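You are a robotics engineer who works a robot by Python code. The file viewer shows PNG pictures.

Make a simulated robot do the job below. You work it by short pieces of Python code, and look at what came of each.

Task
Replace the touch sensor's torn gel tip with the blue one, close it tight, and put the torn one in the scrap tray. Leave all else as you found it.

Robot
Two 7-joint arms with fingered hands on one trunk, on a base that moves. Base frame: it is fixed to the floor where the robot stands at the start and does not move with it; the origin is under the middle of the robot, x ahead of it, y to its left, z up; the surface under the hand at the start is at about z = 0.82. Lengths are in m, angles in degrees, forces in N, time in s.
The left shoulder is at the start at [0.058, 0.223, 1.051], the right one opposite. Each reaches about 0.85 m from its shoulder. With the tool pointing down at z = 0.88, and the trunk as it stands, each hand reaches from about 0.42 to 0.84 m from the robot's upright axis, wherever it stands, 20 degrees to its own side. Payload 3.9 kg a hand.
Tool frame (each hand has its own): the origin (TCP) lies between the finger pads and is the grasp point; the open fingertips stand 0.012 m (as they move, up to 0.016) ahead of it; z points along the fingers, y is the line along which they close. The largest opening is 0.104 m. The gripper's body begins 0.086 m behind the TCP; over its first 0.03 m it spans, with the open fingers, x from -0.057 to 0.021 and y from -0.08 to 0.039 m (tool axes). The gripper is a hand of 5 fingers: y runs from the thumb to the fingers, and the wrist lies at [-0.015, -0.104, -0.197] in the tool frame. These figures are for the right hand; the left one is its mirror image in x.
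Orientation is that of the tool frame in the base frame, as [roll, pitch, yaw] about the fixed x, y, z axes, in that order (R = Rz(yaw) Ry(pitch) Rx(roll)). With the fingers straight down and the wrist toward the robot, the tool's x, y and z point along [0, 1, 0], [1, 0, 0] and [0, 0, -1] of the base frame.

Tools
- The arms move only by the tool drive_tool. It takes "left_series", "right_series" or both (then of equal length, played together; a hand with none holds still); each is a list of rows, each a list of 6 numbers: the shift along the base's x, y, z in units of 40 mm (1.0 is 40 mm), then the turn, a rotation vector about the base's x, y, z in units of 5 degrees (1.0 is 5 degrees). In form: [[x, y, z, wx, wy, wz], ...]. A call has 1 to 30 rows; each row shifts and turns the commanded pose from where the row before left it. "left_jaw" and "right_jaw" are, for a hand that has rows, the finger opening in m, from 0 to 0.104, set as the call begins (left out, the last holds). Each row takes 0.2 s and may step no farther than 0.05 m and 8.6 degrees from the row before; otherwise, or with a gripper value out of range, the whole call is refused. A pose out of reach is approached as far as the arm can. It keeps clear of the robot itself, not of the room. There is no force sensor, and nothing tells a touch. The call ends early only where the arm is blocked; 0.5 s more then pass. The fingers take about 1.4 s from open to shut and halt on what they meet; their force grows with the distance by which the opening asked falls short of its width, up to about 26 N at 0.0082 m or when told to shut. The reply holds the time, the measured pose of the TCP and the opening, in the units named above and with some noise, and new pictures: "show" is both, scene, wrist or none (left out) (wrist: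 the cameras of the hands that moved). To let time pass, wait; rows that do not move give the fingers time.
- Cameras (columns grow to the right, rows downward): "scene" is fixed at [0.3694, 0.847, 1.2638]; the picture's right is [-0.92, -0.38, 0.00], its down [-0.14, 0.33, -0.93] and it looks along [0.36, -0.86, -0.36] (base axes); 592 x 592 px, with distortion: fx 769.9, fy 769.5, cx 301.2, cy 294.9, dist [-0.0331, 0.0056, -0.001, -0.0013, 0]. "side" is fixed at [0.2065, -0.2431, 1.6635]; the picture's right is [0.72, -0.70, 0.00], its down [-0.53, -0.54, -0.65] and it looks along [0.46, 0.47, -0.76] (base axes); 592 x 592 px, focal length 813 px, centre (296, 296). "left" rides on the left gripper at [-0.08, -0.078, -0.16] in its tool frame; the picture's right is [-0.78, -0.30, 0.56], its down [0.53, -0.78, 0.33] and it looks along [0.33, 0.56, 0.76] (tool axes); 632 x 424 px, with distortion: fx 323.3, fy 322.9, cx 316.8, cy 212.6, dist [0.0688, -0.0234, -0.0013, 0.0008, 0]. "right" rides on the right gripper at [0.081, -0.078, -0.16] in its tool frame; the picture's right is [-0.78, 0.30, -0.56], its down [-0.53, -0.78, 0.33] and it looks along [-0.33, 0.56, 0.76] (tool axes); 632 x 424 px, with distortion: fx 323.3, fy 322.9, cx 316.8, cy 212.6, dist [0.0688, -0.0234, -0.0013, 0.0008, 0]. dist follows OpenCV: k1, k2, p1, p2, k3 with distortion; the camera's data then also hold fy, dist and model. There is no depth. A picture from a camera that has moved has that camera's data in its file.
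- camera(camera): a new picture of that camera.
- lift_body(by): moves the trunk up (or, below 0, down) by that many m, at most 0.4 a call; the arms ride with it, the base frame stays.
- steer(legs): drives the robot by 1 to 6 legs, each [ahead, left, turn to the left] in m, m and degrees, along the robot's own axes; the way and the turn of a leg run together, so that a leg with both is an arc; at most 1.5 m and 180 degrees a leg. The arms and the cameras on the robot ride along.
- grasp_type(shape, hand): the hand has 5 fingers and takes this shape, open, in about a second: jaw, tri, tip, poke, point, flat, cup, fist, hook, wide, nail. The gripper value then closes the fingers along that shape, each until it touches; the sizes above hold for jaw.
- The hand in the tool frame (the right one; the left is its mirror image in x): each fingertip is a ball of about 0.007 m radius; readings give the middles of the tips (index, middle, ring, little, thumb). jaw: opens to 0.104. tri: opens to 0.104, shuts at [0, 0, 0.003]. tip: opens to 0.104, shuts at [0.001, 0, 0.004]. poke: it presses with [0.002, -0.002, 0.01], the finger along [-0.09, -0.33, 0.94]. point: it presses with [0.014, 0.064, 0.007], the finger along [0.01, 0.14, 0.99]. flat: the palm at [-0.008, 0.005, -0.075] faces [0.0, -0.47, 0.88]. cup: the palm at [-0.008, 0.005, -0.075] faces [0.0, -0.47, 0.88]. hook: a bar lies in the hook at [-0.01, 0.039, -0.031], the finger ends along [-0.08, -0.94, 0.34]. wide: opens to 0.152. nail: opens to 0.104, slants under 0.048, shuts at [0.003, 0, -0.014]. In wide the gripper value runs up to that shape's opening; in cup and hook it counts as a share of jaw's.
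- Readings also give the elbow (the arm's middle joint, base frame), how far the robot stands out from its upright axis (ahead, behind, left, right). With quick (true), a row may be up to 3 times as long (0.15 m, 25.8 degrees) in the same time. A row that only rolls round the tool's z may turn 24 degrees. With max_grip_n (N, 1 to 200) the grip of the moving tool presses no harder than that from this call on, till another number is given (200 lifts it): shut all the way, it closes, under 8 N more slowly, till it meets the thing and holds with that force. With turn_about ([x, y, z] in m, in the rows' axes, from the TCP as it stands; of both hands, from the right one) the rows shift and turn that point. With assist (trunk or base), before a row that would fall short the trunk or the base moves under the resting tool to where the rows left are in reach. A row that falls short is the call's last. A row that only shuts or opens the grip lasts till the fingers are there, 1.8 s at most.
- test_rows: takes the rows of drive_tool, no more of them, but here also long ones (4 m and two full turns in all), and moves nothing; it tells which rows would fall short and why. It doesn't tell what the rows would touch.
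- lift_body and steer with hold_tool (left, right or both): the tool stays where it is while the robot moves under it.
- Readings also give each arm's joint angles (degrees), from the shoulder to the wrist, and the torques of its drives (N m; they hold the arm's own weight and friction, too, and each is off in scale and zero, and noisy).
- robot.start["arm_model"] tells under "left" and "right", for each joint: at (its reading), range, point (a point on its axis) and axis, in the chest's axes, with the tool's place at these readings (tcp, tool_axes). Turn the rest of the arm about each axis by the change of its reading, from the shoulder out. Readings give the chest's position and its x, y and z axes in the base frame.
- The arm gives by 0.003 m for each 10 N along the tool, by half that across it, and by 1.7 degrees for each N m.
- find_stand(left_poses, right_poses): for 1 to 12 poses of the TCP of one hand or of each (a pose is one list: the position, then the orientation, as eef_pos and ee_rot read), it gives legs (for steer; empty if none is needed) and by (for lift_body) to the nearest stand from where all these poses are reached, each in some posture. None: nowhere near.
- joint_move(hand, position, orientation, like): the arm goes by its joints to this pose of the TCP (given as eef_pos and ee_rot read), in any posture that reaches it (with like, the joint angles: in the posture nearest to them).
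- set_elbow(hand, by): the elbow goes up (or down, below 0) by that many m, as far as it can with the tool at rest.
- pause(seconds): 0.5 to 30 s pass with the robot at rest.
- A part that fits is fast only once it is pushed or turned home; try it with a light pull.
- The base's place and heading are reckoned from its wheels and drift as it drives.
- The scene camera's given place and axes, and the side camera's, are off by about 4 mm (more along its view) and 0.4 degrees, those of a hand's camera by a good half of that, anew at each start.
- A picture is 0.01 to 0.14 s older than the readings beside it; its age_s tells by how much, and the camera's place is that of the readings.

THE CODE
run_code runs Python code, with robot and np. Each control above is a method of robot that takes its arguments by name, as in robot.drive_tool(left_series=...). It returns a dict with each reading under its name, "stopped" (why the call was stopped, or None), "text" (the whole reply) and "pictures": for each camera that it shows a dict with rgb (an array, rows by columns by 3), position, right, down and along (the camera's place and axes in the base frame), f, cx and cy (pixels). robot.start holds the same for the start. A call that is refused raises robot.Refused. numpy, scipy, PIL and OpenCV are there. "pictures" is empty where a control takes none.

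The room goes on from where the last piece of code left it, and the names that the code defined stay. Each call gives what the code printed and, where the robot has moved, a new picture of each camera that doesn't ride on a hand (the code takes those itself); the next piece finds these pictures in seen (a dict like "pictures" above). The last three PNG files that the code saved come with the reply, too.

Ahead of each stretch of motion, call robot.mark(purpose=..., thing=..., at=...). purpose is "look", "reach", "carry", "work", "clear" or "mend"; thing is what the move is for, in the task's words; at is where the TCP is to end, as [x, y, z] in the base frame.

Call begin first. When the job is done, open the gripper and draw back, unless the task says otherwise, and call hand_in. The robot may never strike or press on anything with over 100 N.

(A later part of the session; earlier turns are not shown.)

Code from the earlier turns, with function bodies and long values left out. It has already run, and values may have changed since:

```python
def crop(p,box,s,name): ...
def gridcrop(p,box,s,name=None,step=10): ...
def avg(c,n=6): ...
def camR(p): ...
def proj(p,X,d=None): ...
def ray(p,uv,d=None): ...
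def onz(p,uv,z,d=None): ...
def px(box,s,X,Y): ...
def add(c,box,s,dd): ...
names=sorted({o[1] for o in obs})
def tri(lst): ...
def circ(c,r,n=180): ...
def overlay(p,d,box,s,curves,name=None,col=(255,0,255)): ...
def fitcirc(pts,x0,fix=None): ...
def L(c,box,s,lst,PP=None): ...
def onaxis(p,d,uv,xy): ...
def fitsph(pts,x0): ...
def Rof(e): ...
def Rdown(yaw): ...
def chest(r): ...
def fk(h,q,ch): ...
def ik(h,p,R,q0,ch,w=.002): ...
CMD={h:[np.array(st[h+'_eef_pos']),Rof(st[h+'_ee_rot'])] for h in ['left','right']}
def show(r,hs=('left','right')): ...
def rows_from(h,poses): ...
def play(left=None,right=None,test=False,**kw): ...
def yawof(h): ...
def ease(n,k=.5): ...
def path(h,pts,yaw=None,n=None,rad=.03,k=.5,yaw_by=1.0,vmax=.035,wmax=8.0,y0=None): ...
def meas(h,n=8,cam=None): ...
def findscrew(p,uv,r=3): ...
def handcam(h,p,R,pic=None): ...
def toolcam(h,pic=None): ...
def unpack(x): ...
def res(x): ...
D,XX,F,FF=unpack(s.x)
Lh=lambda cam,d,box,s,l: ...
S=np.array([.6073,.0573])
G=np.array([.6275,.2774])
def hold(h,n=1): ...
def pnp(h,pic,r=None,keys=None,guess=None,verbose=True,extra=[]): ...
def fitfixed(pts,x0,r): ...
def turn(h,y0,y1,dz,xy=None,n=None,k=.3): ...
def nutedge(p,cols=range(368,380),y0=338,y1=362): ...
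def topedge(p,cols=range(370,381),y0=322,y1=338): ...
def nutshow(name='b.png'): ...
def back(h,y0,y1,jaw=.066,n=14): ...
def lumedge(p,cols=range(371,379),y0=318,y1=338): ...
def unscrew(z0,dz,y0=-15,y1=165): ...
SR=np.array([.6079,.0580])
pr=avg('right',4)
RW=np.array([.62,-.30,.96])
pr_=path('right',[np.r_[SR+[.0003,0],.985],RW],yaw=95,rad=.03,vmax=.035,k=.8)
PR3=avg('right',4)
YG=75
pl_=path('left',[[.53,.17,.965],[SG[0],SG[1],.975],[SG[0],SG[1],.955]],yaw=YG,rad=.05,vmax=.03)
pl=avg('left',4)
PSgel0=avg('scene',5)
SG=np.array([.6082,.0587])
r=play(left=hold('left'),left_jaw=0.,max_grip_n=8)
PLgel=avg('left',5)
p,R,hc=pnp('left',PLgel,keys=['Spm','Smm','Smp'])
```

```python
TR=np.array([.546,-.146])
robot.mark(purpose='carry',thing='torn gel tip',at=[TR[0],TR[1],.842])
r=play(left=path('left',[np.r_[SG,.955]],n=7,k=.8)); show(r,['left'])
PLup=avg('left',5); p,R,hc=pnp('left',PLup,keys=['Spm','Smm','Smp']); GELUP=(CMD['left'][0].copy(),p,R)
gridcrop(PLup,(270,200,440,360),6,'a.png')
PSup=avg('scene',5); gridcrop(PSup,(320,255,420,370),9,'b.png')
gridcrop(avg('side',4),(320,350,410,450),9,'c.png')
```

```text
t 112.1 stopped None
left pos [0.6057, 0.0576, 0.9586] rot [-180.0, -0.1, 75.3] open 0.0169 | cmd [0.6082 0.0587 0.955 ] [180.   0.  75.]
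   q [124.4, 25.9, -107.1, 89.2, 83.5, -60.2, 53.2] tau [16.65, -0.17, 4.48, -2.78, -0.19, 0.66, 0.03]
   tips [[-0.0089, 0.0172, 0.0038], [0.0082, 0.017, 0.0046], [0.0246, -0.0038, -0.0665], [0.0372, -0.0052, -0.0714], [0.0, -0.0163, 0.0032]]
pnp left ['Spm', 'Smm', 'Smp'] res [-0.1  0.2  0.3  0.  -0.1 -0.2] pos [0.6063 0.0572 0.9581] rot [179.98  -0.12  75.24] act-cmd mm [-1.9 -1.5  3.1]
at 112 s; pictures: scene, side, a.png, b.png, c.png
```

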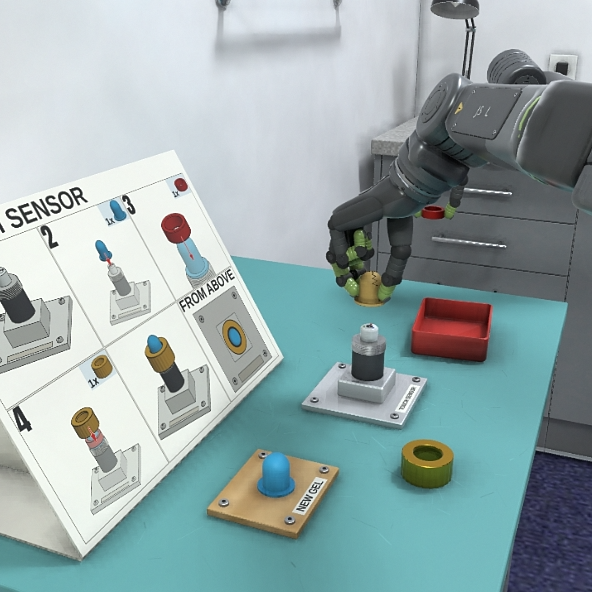

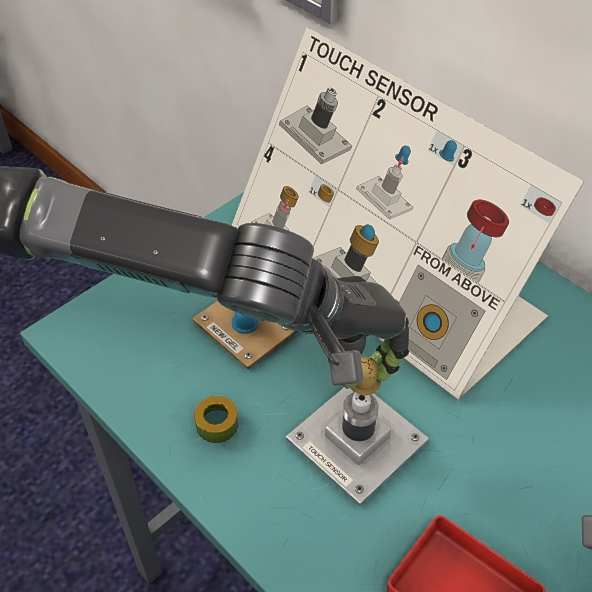

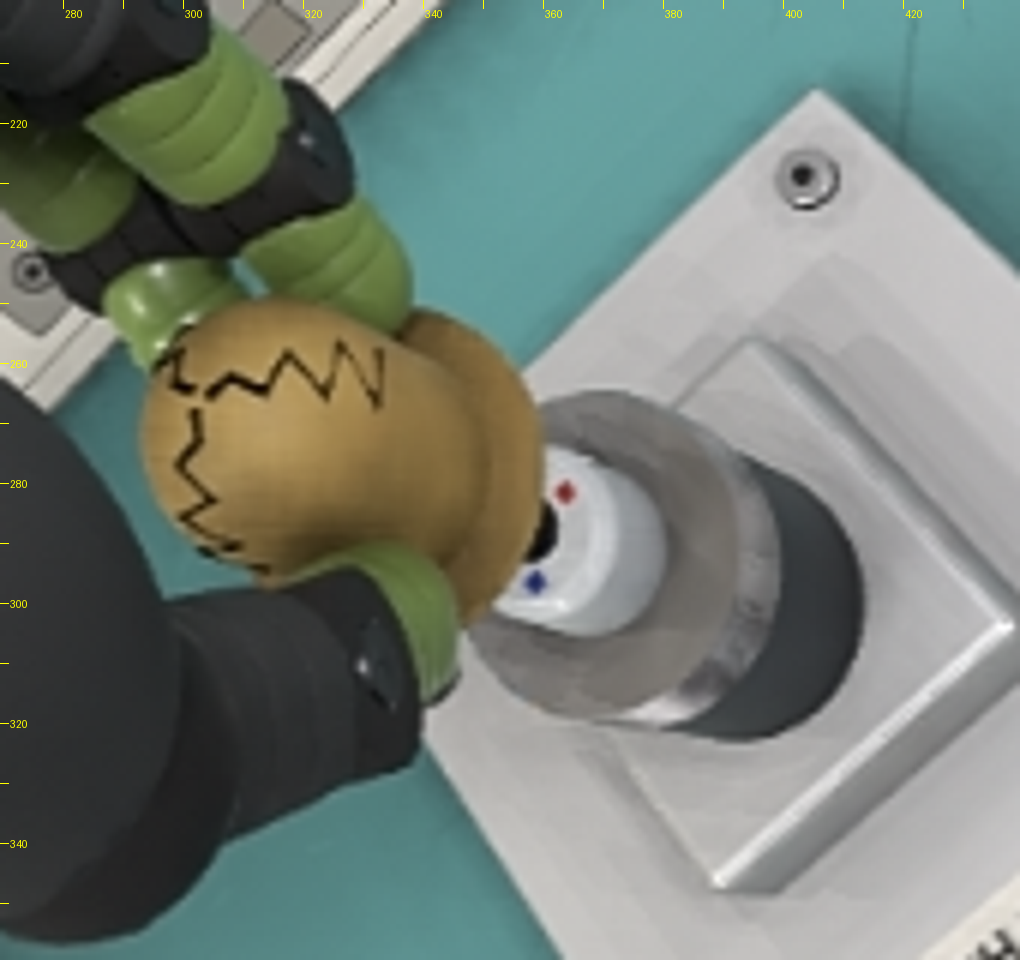

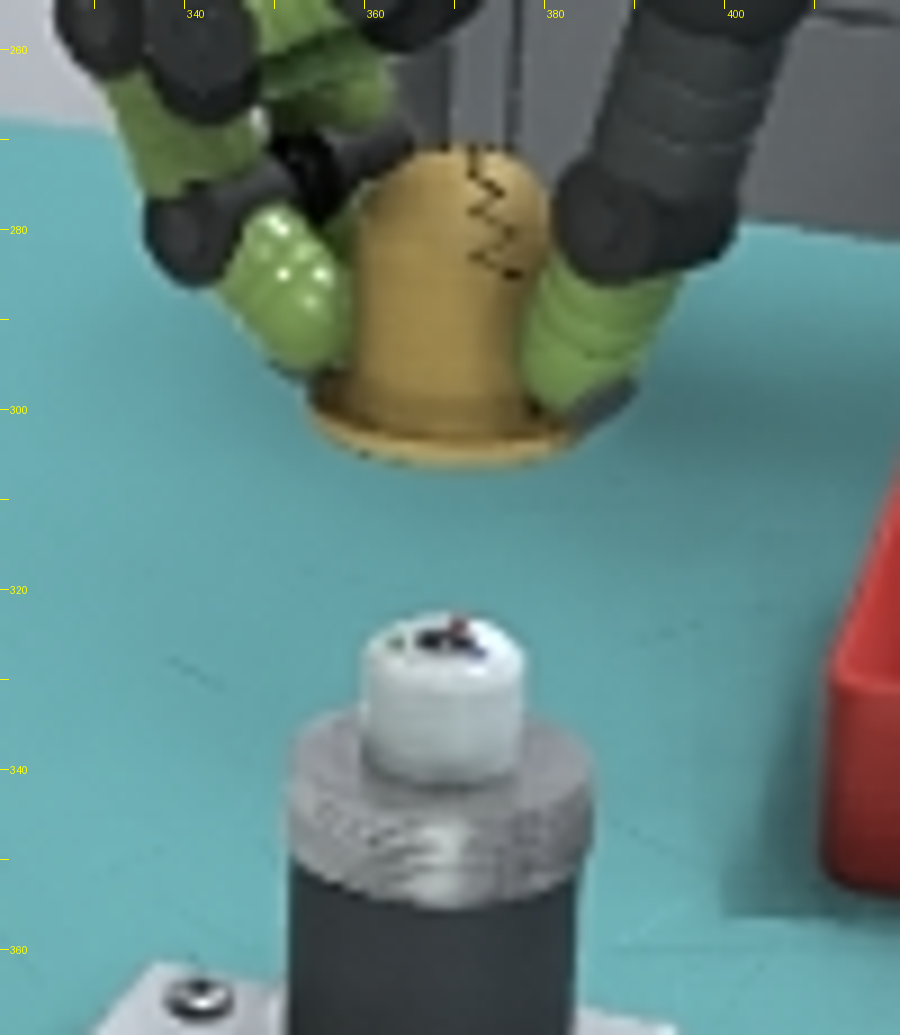

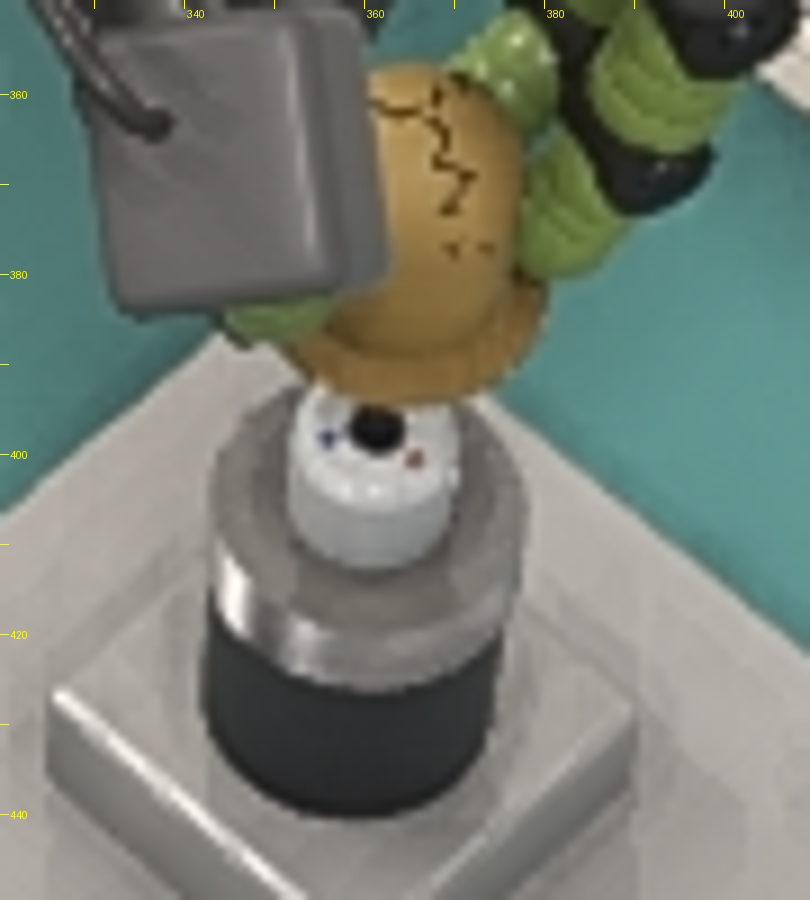

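```python
pl_=path('left',[np.r_[TR,.945],np.r_[TR,.839]],yaw=35,rad=.06,vmax=.03,k=.9,yaw_by=.8)
play(left=pl_,test=True)
robot.mark(purpose='carry',thing='torn gel tip',at=[TR[0],TR[1],.842])
r=play(left=pl_); show(r,['left'])
pl=avg('left',3); gridcrop(pl,(150,100,550,424),2.8,'a.png')
```

```text
every row is in reach
left fingertips at the last pose, as now bent (base frame): [[0.547, -0.166, 0.838], [0.56, -0.156, 0.838], [0.562, -0.129, 0.908], [0.571, -0.121, 0.914], [0.534, -0.133, 0.839]]
t 115.5 stopped None
left pos [0.543, -0.1487, 0.8428] rot [179.7, 0.1, 35.0] open 0.0169 | cmd [ 0.546 -0.146  0.839] [180.   0.  35.]
   q [106.8, 3.9, -103.4, 77.6, 85.6, -43.9, 24.3] tau [17.68, 1.72, 4.52, -0.79, 0.04, 1.01, 0.06]
   tips [[-0.0089, 0.0172, 0.0038], [0.0082, 0.017, 0.0046], [0.0246, -0.0038, -0.0665], [0.0372, -0.0052, -0.0714], [0.0, -0.0163, 0.0032]]
at 116 s; pictures: scene, side, a.png
```

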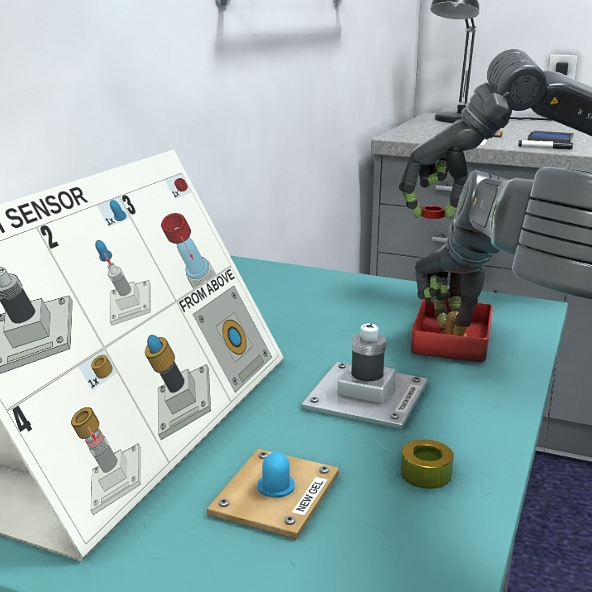

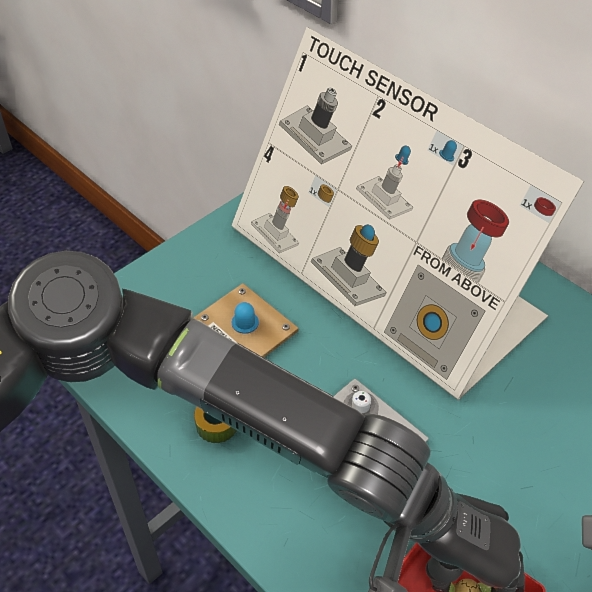

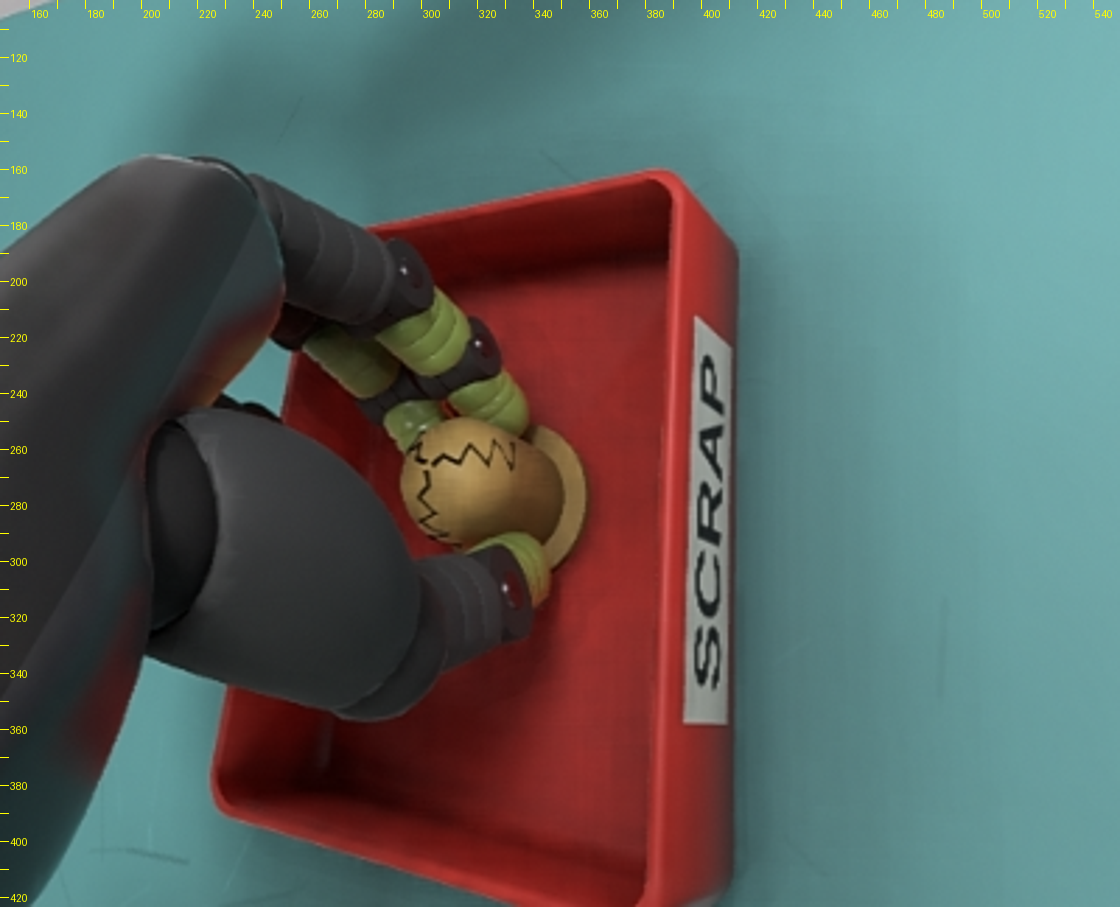

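```python
robot.mark(purpose='clear',thing='torn gel tip',at=[TR[0],TR[1],.90])
r=play(left=hold('left')+path('left',[np.r_[TR,.885]],n=3,k=.3),left_jaw=.039)
pl=avg('left',2); gridcrop(pl,(150,100,550,424),2,'c.png')
GG=np.array([.6292,.2785])
pl_=path('left',[np.r_[TR,.955],[.60,.15,.96],[GG[0],GG[1],.94],np.r_[GG,.886]],yaw=YG,rad=.06,vmax=.04,k=.7,yaw_by=.85)
play(left=pl_,test=True)
robot.mark(purpose='reach',thing='blue gel tip',at=[G[0],G[1],.843])
r=play(left=pl_,left_jaw=.046); show(r,['left'])
pl=avg('left',4); p,R,hc=pnp('left',pl)
overlay(hc,D['left'],(260,180,520,424),4,[circ(np.r_[G,.8292],.0183)]+[XX[n][None] for n in names if n[0]=='G']+[(p+R.apply(t))[None] for t in r['left_fingertips']],'a.png')
overlay(avg('scene',4),D['scene'],(220,390,340,510),8,[circ(np.r_[G,.8292],.0183)]+[(p+R.apply(t))[None] for t in r['left_fingertips']],'b.png')
```

```text
every row is in reach
left fingertips at the last pose, as now bent (base frame): [[0.651, 0.262, 0.885], [0.655, 0.279, 0.885], [0.627, 0.304, 0.944], [0.629, 0.315, 0.95], [0.6, 0.286, 0.886]]
t 122.0 stopped None
left pos [0.6266, 0.2779, 0.8882] rot [179.9, 0.2, 74.9] open 0.0424 | cmd [0.6292 0.2785 0.886 ] [180.   0.  75.]
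   q [115.4, 52.5, -107.5, 88.0, 85.6, -50.8, 24.2] tau [15.17, -1.23, 5.05, -0.6, 0.02, 0.98, 0.05]
   tips [[-0.0089, 0.0297, 0.0051], [0.0085, 0.0298, 0.0046], [0.0253, -0.0076, -0.0542], [0.0363, -0.0083, -0.0611], [0.0, -0.0297, 0.003]]
pnp left ['Gmm', 'Gmp', 'Gpm', 'Gpp', 'Spp'] res [-0.3 -0.7  0.1 -0.2  0.1  0.3 -0.1  1.   0.2  0. ] pos [0.6277 0.2783 0.8872] rot [179.96   0.21  74.85] act-cmd mm [-1.5 -0.2  1.2]
at 122 s; pictures: scene, side, c.png, a.png, b.png
```

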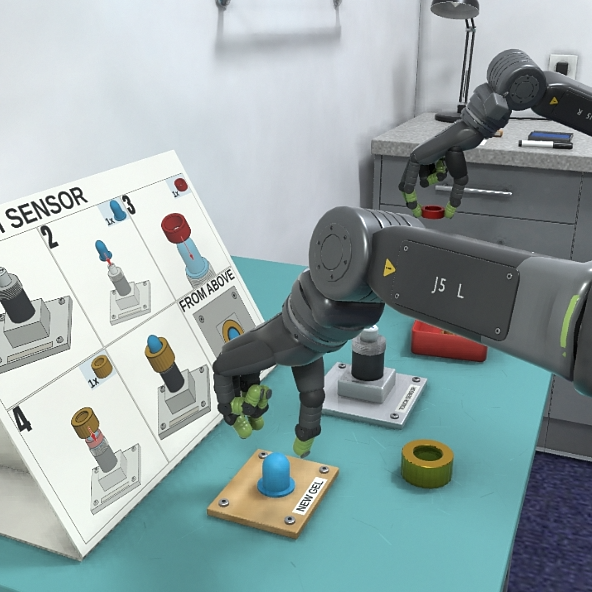

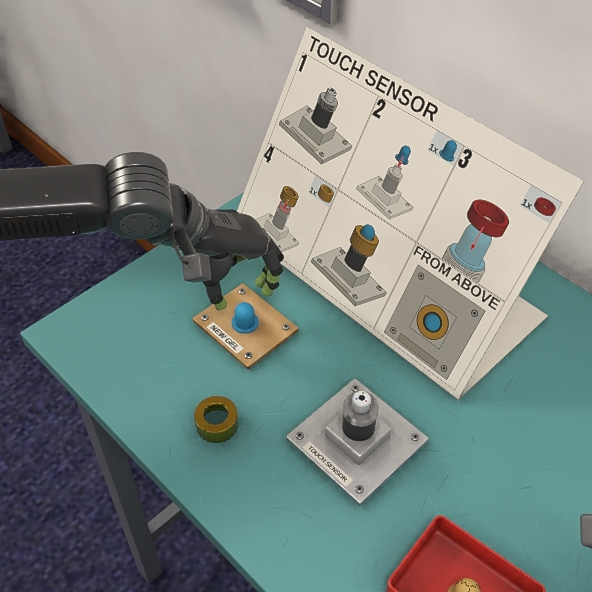

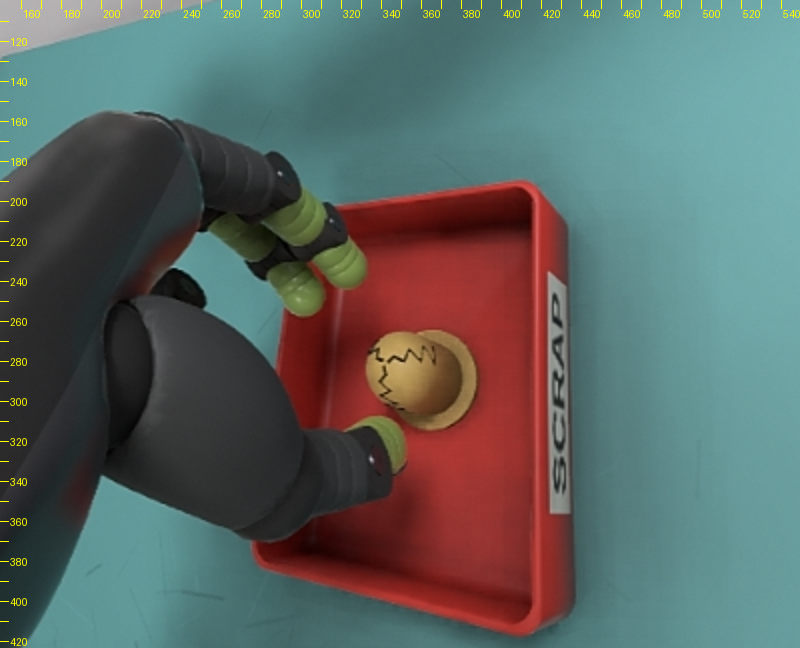

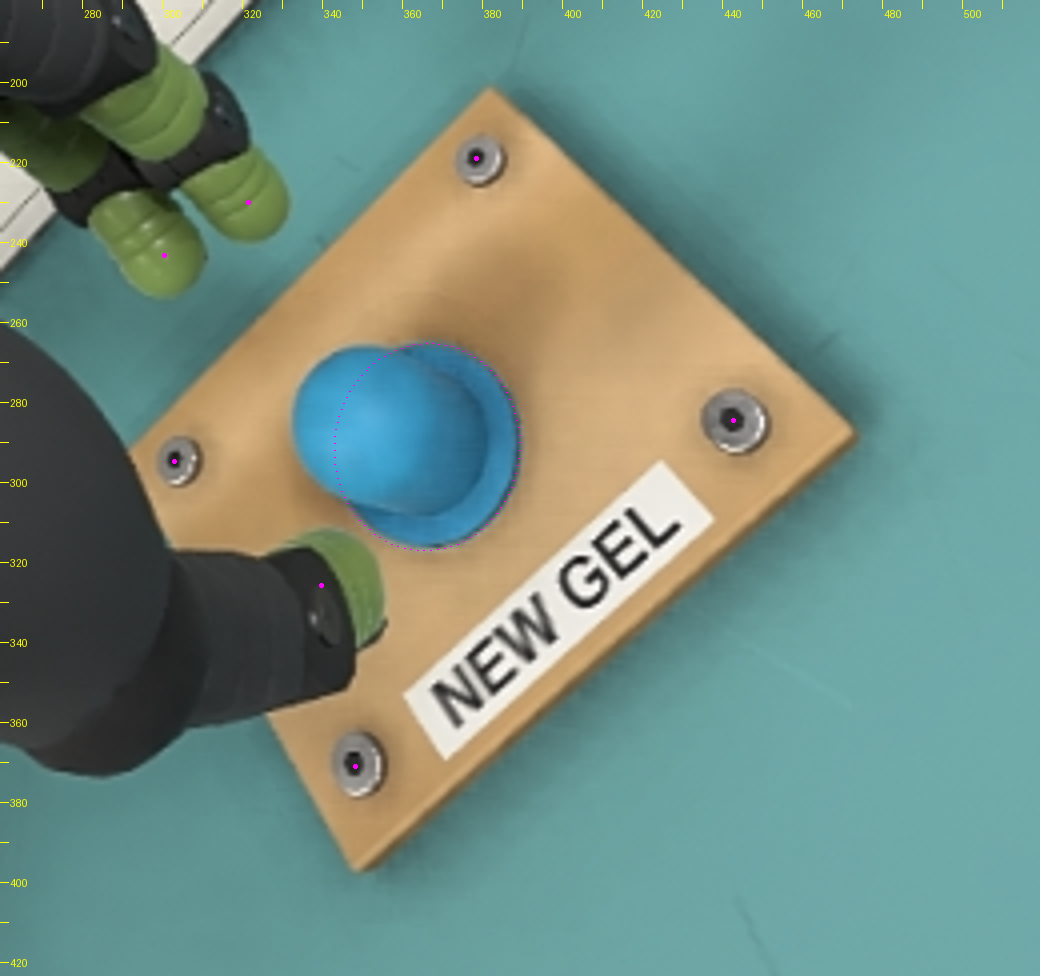

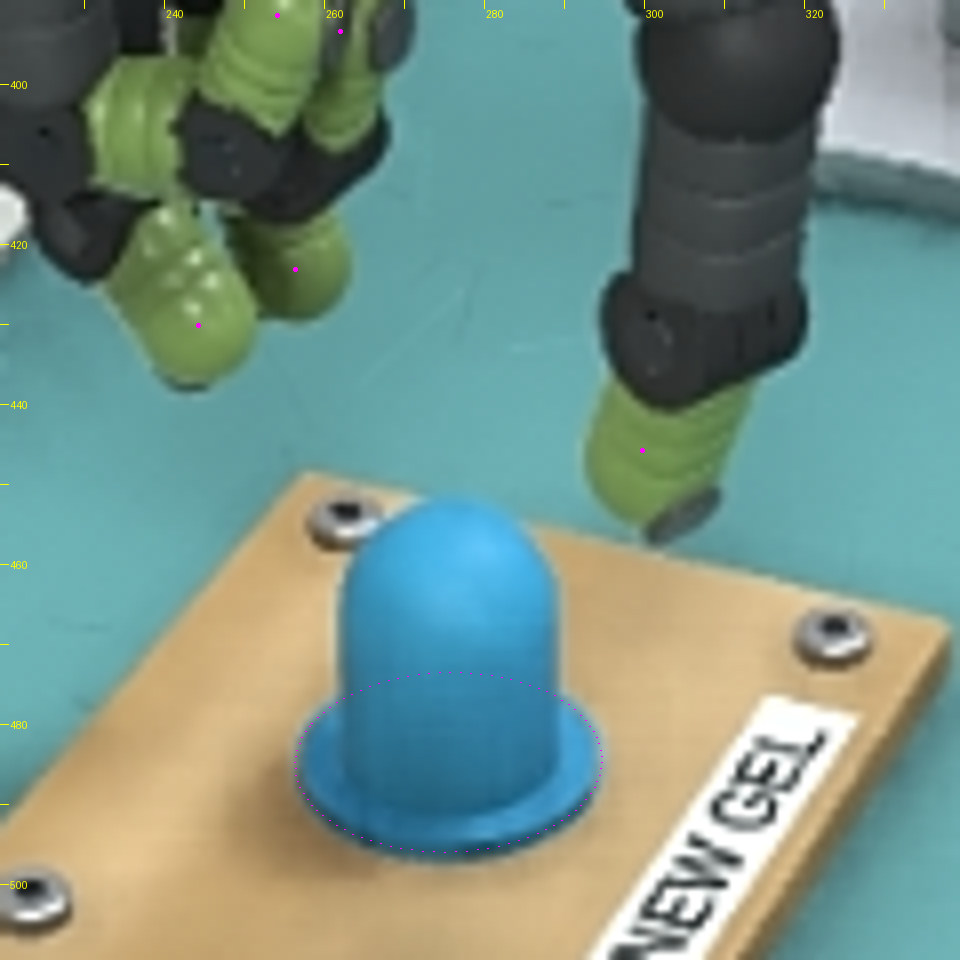

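```python
GG=np.array([.6289,.2781])
robot.mark(purpose='reach',thing='blue gel tip',at=[G[0],G[1],.844])
r=play(left=path('left',[np.r_[GG,.8425]],n=5,k=.8)); show(r,['left'])
p,R,hc=pnp('left',avg('left',3),keys=['Gpm','Gmm','Gmp'])
r=play(left=hold('left'),left_jaw=0.,max_grip_n=8); show(r,['left'])
PLb=avg('left',5); p,R,hc=pnp('left',PLb,keys=['Gpm','Gmm','Gmp'])
gridcrop(PLb,(260,190,420,350),6,'a.png')
gridcrop(avg('scene',4),(220,410,340,510),8,'b.png')
```

```text
t 123.5 stopped None
left pos [0.627, 0.2783, 0.8458] rot [179.8, 0.2, 74.9] open 0.0424 | cmd [0.6289 0.2781 0.8425] [180.   0.  75.]
   q [110.7, 52.6, -108.1, 88.3, 81.6, -46.5, 26.3] tau [15.58, -1.24, 5.13, -1.0, 0.15, 0.83, -0.01]
   tips [[-0.0089, 0.0297, 0.0051], [0.0085, 0.0298, 0.0046], [0.0253, -0.0076, -0.0542], [0.0363, -0.0083, -0.0611], [0.0, -0.0297, 0.003]]
pnp left ['Gpm', 'Gmm', 'Gmp'] res [-0.2 -0.2  0.   1.4  0.1 -0.2] pos [0.6282 0.2783 0.8441] rot [179.65   0.22  74.7 ] act-cmd mm [-0.7  0.2  1.6]
t 124.9 stopped None
left pos [0.6274, 0.2785, 0.8461] rot [179.8, 0.2, 74.9] open 0.0178 | cmd [0.6289 0.2781 0.8425] [180.   0.  75.]
   q [110.7, 52.6, -108.1, 88.2, 81.6, -46.5, 26.3] tau [15.27, -0.86, 4.85, -0.35, 0.08, 0.83, 0.05]
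   tips [[-0.0086, 0.0158, 0.0046], [0.0073, 0.0147, 0.0042], [0.0253, -0.0076, -0.0542], [0.0355, -0.0077, -0.062], [0.0001, -0.02, 0.003]]
pnp left ['Gpm', 'Gmm', 'Gmp'] res [-0.7 -0.   0.3  0.9  0.  -0.7] pos [0.6282 0.2785 0.8445] rot [179.65   0.15  74.62] act-cmd mm [-0.7  0.4  2. ]
at 125 s; pictures: scene, side, a.png, b.png
```

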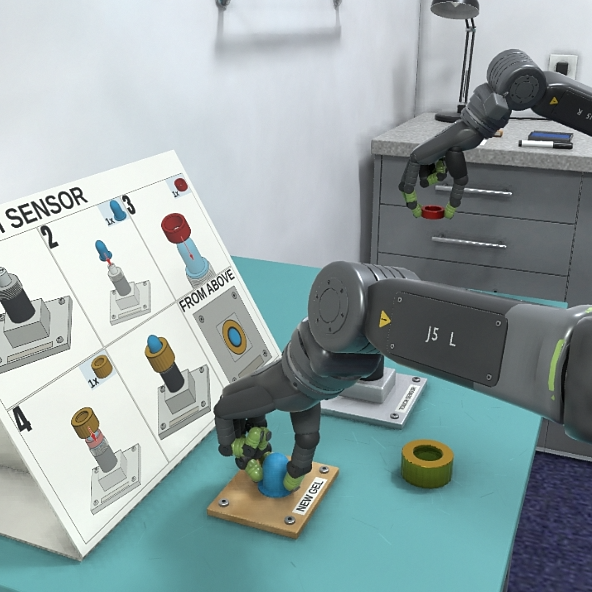

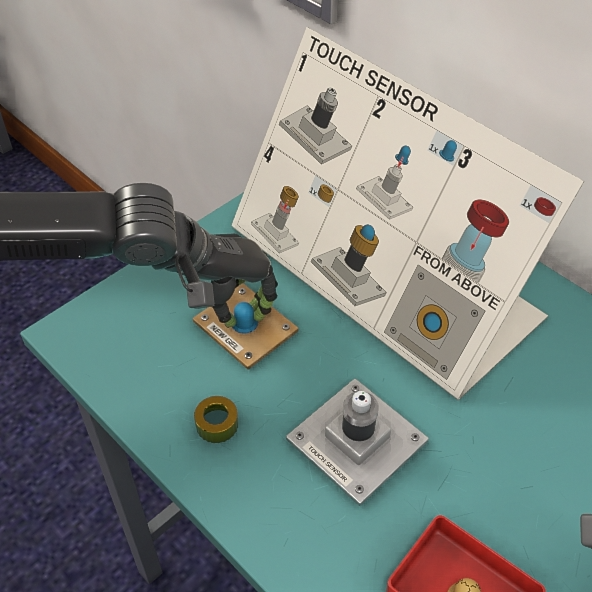

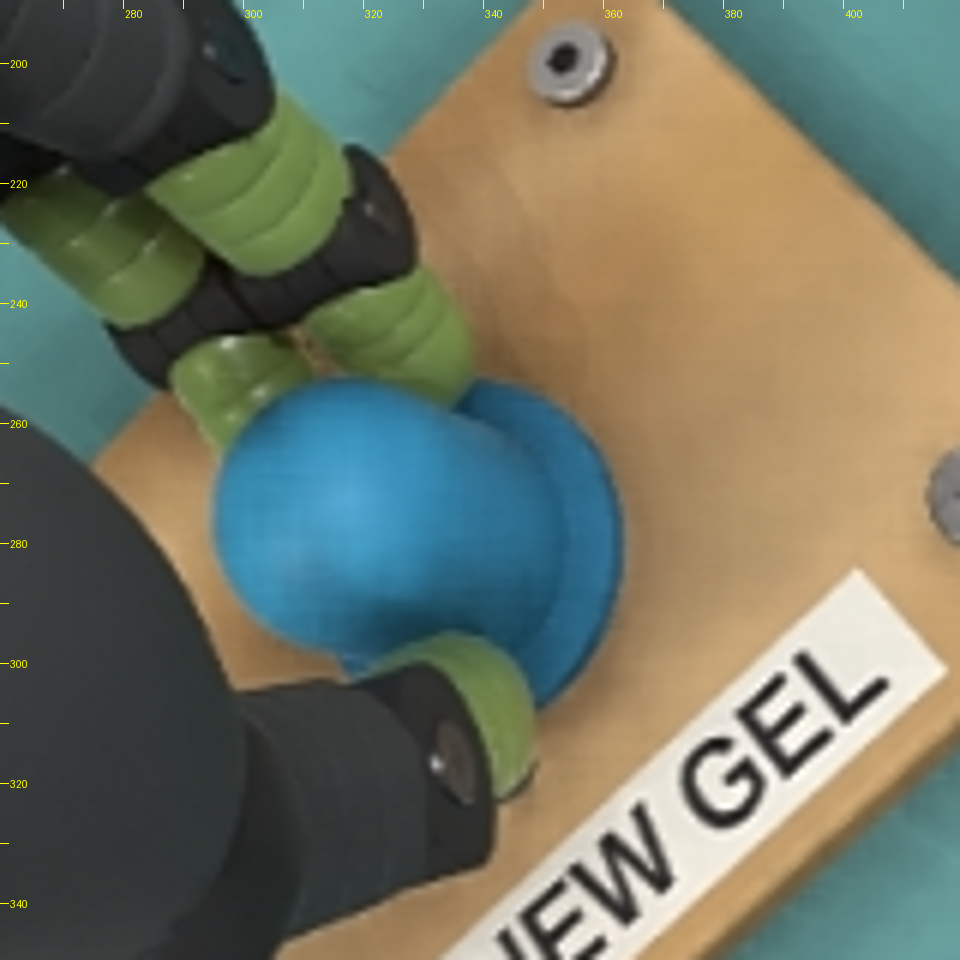

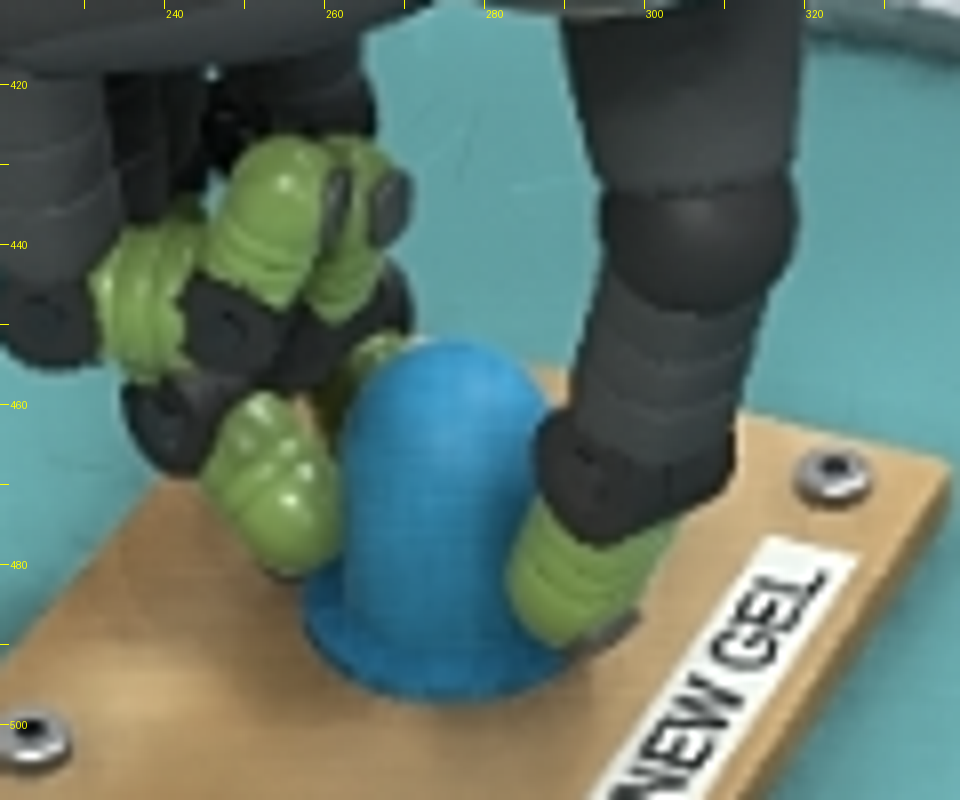

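```python
robot.mark(purpose='carry',thing='blue gel tip',at=[S[0],S[1],.911])
pl_=[(np.r_[GG,z],Rdown(YG)) for z in (.8455,.851,.859,.870)]
c0=CMD['left']; CMD['left']=[np.r_[GG,.870],Rdown(YG)]
pl_+=path('left',[np.r_[GG,.955],np.r_[SG,.96],np.r_[SG,.934]],rad=.06,vmax=.032,k=.7); CMD['left']=c0
pl_+=hold('left',0)
r=play(left=pl_); show(r,['left'])
PLb2=avg('left',5); p,R,hc=pnp('left',PLb2,keys=['Spm','Smm','Smp']); HB=(p,R,hc)
gridcrop(PLb2,(270,200,440,360),6,'a.png')
PSb=avg('scene',5); gridcrop(PSb,(330,275,410,365),11,'b.png')
PDb=avg('side',5); gridcrop(PDb,(325,355,405,445),11,'c.png')
```

```text
t 129.0 stopped None
left pos [0.6071, 0.0572, 0.9365] rot [-179.9, -0.1, 75.0] open 0.0169 | cmd [0.6082 0.0587 0.934 ] [180.   0.  75.]
   q [121.9, 26.4, -106.0, 90.2, 80.4, -60.1, 54.4] tau [16.93, 0.78, 4.39, -1.96, -0.23, 0.72, 0.0]
   tips [[-0.0086, 0.0158, 0.0046], [0.0075, 0.0161, 0.0037], [0.0247, -0.0041, -0.0663], [0.0372, -0.0056, -0.0712], [0.0002, -0.0175, 0.003]]
pnp left ['Spm', 'Smm', 'Smp'] res [ 0.2 -0.  -0.2 -0.2  0.   0.2] pos [0.6071 0.0572 0.9365] rot [-179.84   -0.09   75.08] act-cmd mm [-1.1 -1.5  2.5]
at 129 s; pictures: scene, side, a.png, b.png, c.png
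```

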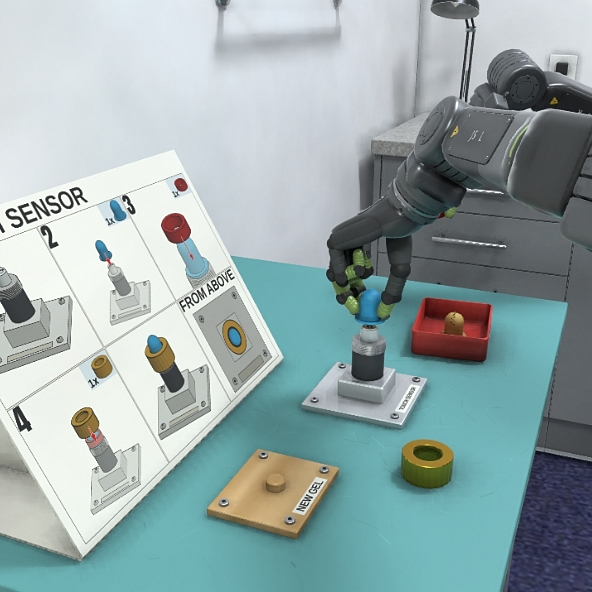

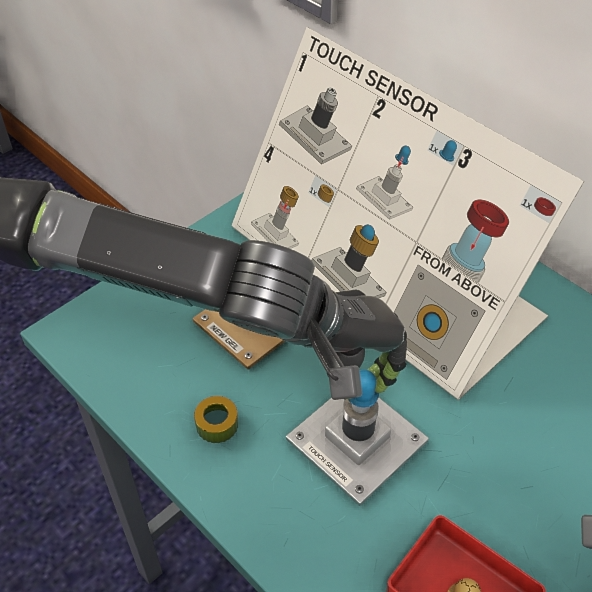

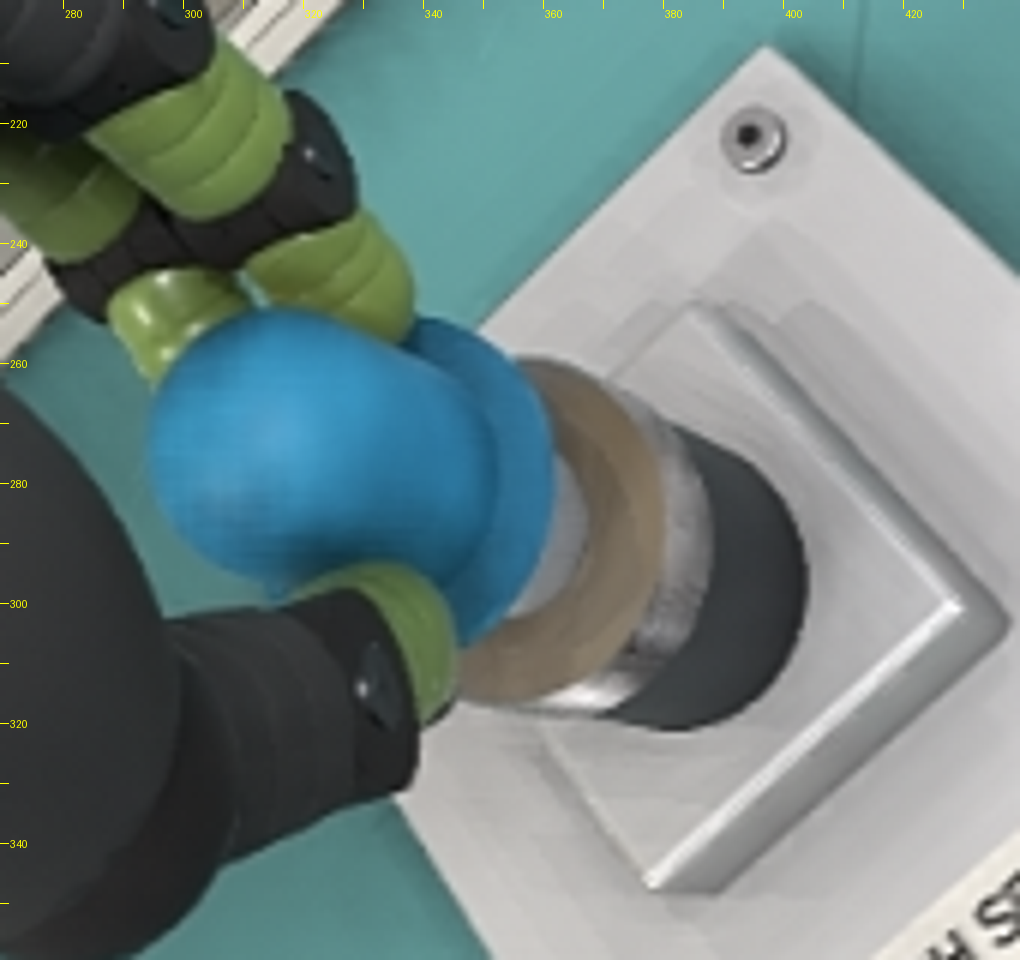

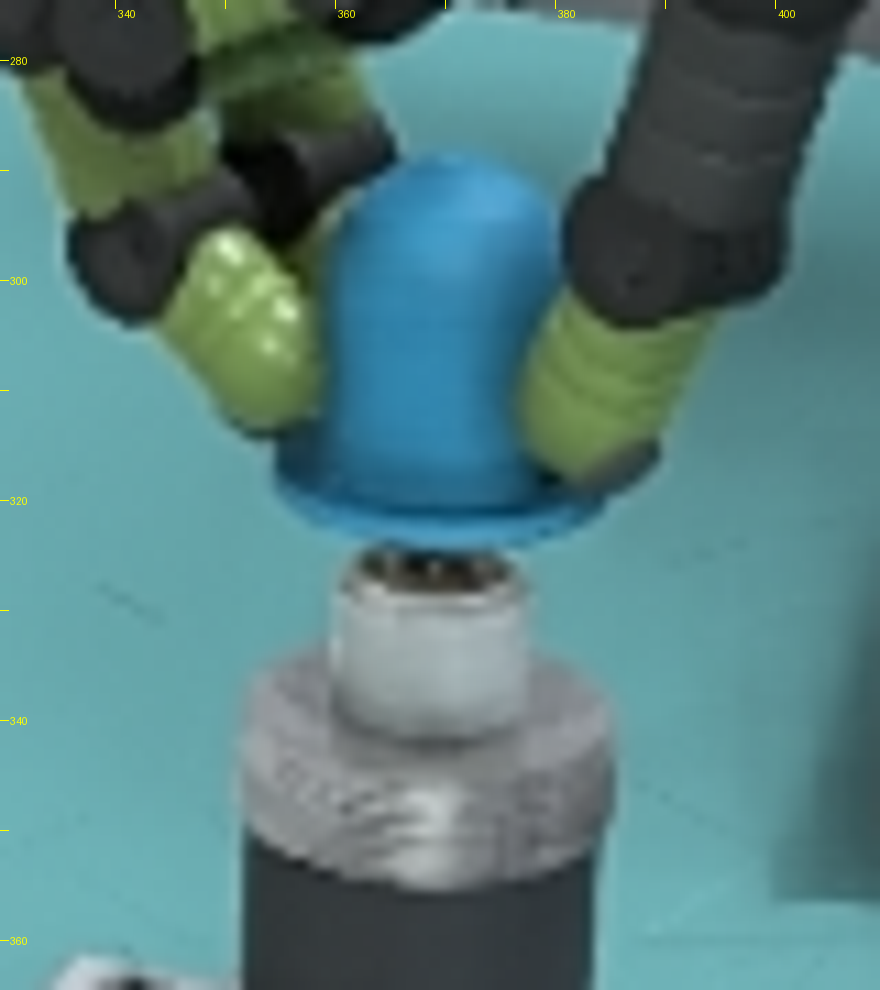

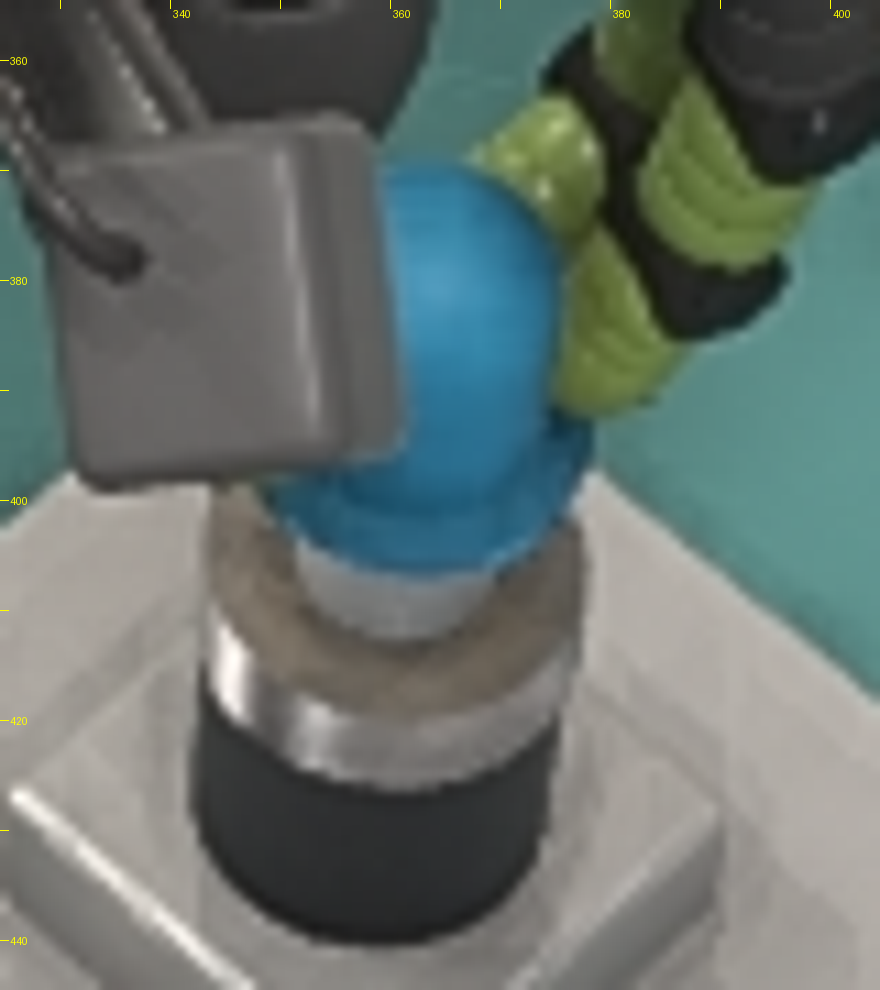

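```python
hc=HB[2]
fl=Lh(hc,D['left'],(270,200),6,[(430,317),(490,342),(535,395),(555,470),(545,545),(510,610),(470,642)])+Lh(PSb,D['scene'],(330,275),11,[(275,470),(440,546),(340,528),(540,532)])+Lh(PDb,D['side'],(325,355),11,[(420,575),(594,440),(300,540),(540,535)])
print('flange',fitcirc(fl,[.607,.057,.92,.0183]))
th=Lh(hc,D['left'],(270,200),6,[(530,357),(600,385),(650,450),(665,530),(645,610),(590,675),(510,704)])+Lh(PSb,D['scene'],(330,275),11,[(243,715),(615,720),(428,778)])+Lh(PDb,D['side'],(325,355),11,[(207,535),(590,545),(398,714),(260,660),(535,662)])
print('neck',fitcirc(th,[.607,.057,.894,.02]))
print('blue dome',fitsph(Lh(hc,D['left'],(270,200),6,[(149,450),(280,308),(190,350),(200,555)])+Lh(PSb,D['scene'],(330,275),11,[(450,153),(360,195),(535,192)])+Lh(PDb,D['side'],(325,355),11,[(435,163),(562,290)]),[.607,.057,.94,.013]))
ov=[circ(np.r_[S,.894],.02),circ(np.r_[S,.9195],.0183),circ(np.r_[S,.922],.0183),circ(np.r_[S,.895],.0105)]
overlay(hc,D['left'],(270,200,440,360),6,ov,'a.png')
overlay(PSb,D['scene'],(330,275,410,365),11,ov,'b.png')
overlay(PDb,D['side'],(325,355,405,445),11,ov,'c.png')
```

```text
flange (array([0.6066, 0.0565, 0.9203, 0.018 ]), array([ 0.17, -0.02,  0.04,  0.16,  0.21,  0.24, -0.13, -0.24,  0.53,  0.24, -1.01, -0.09, -0.06,  0.26, -0.28]))
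neck (array([0.6075, 0.0575, 0.8949, 0.0196]), array([-0.03,  0.08,  0.26,  0.37,  0.3 ,  0.01, -0.16,  0.28,  0.55, -0.02, -0.36,  0.17, -0.31, -0.23, -0.9 ]))
blue dome (array([0.6068, 0.0562, 0.9425, 0.0126]), array([-0.21,  0.18, -0.35,  0.13,  0.29,  0.1 , -0.23,  0.15, -0.06]))
at 129 s; pictures: a.png, b.png, c.png
```

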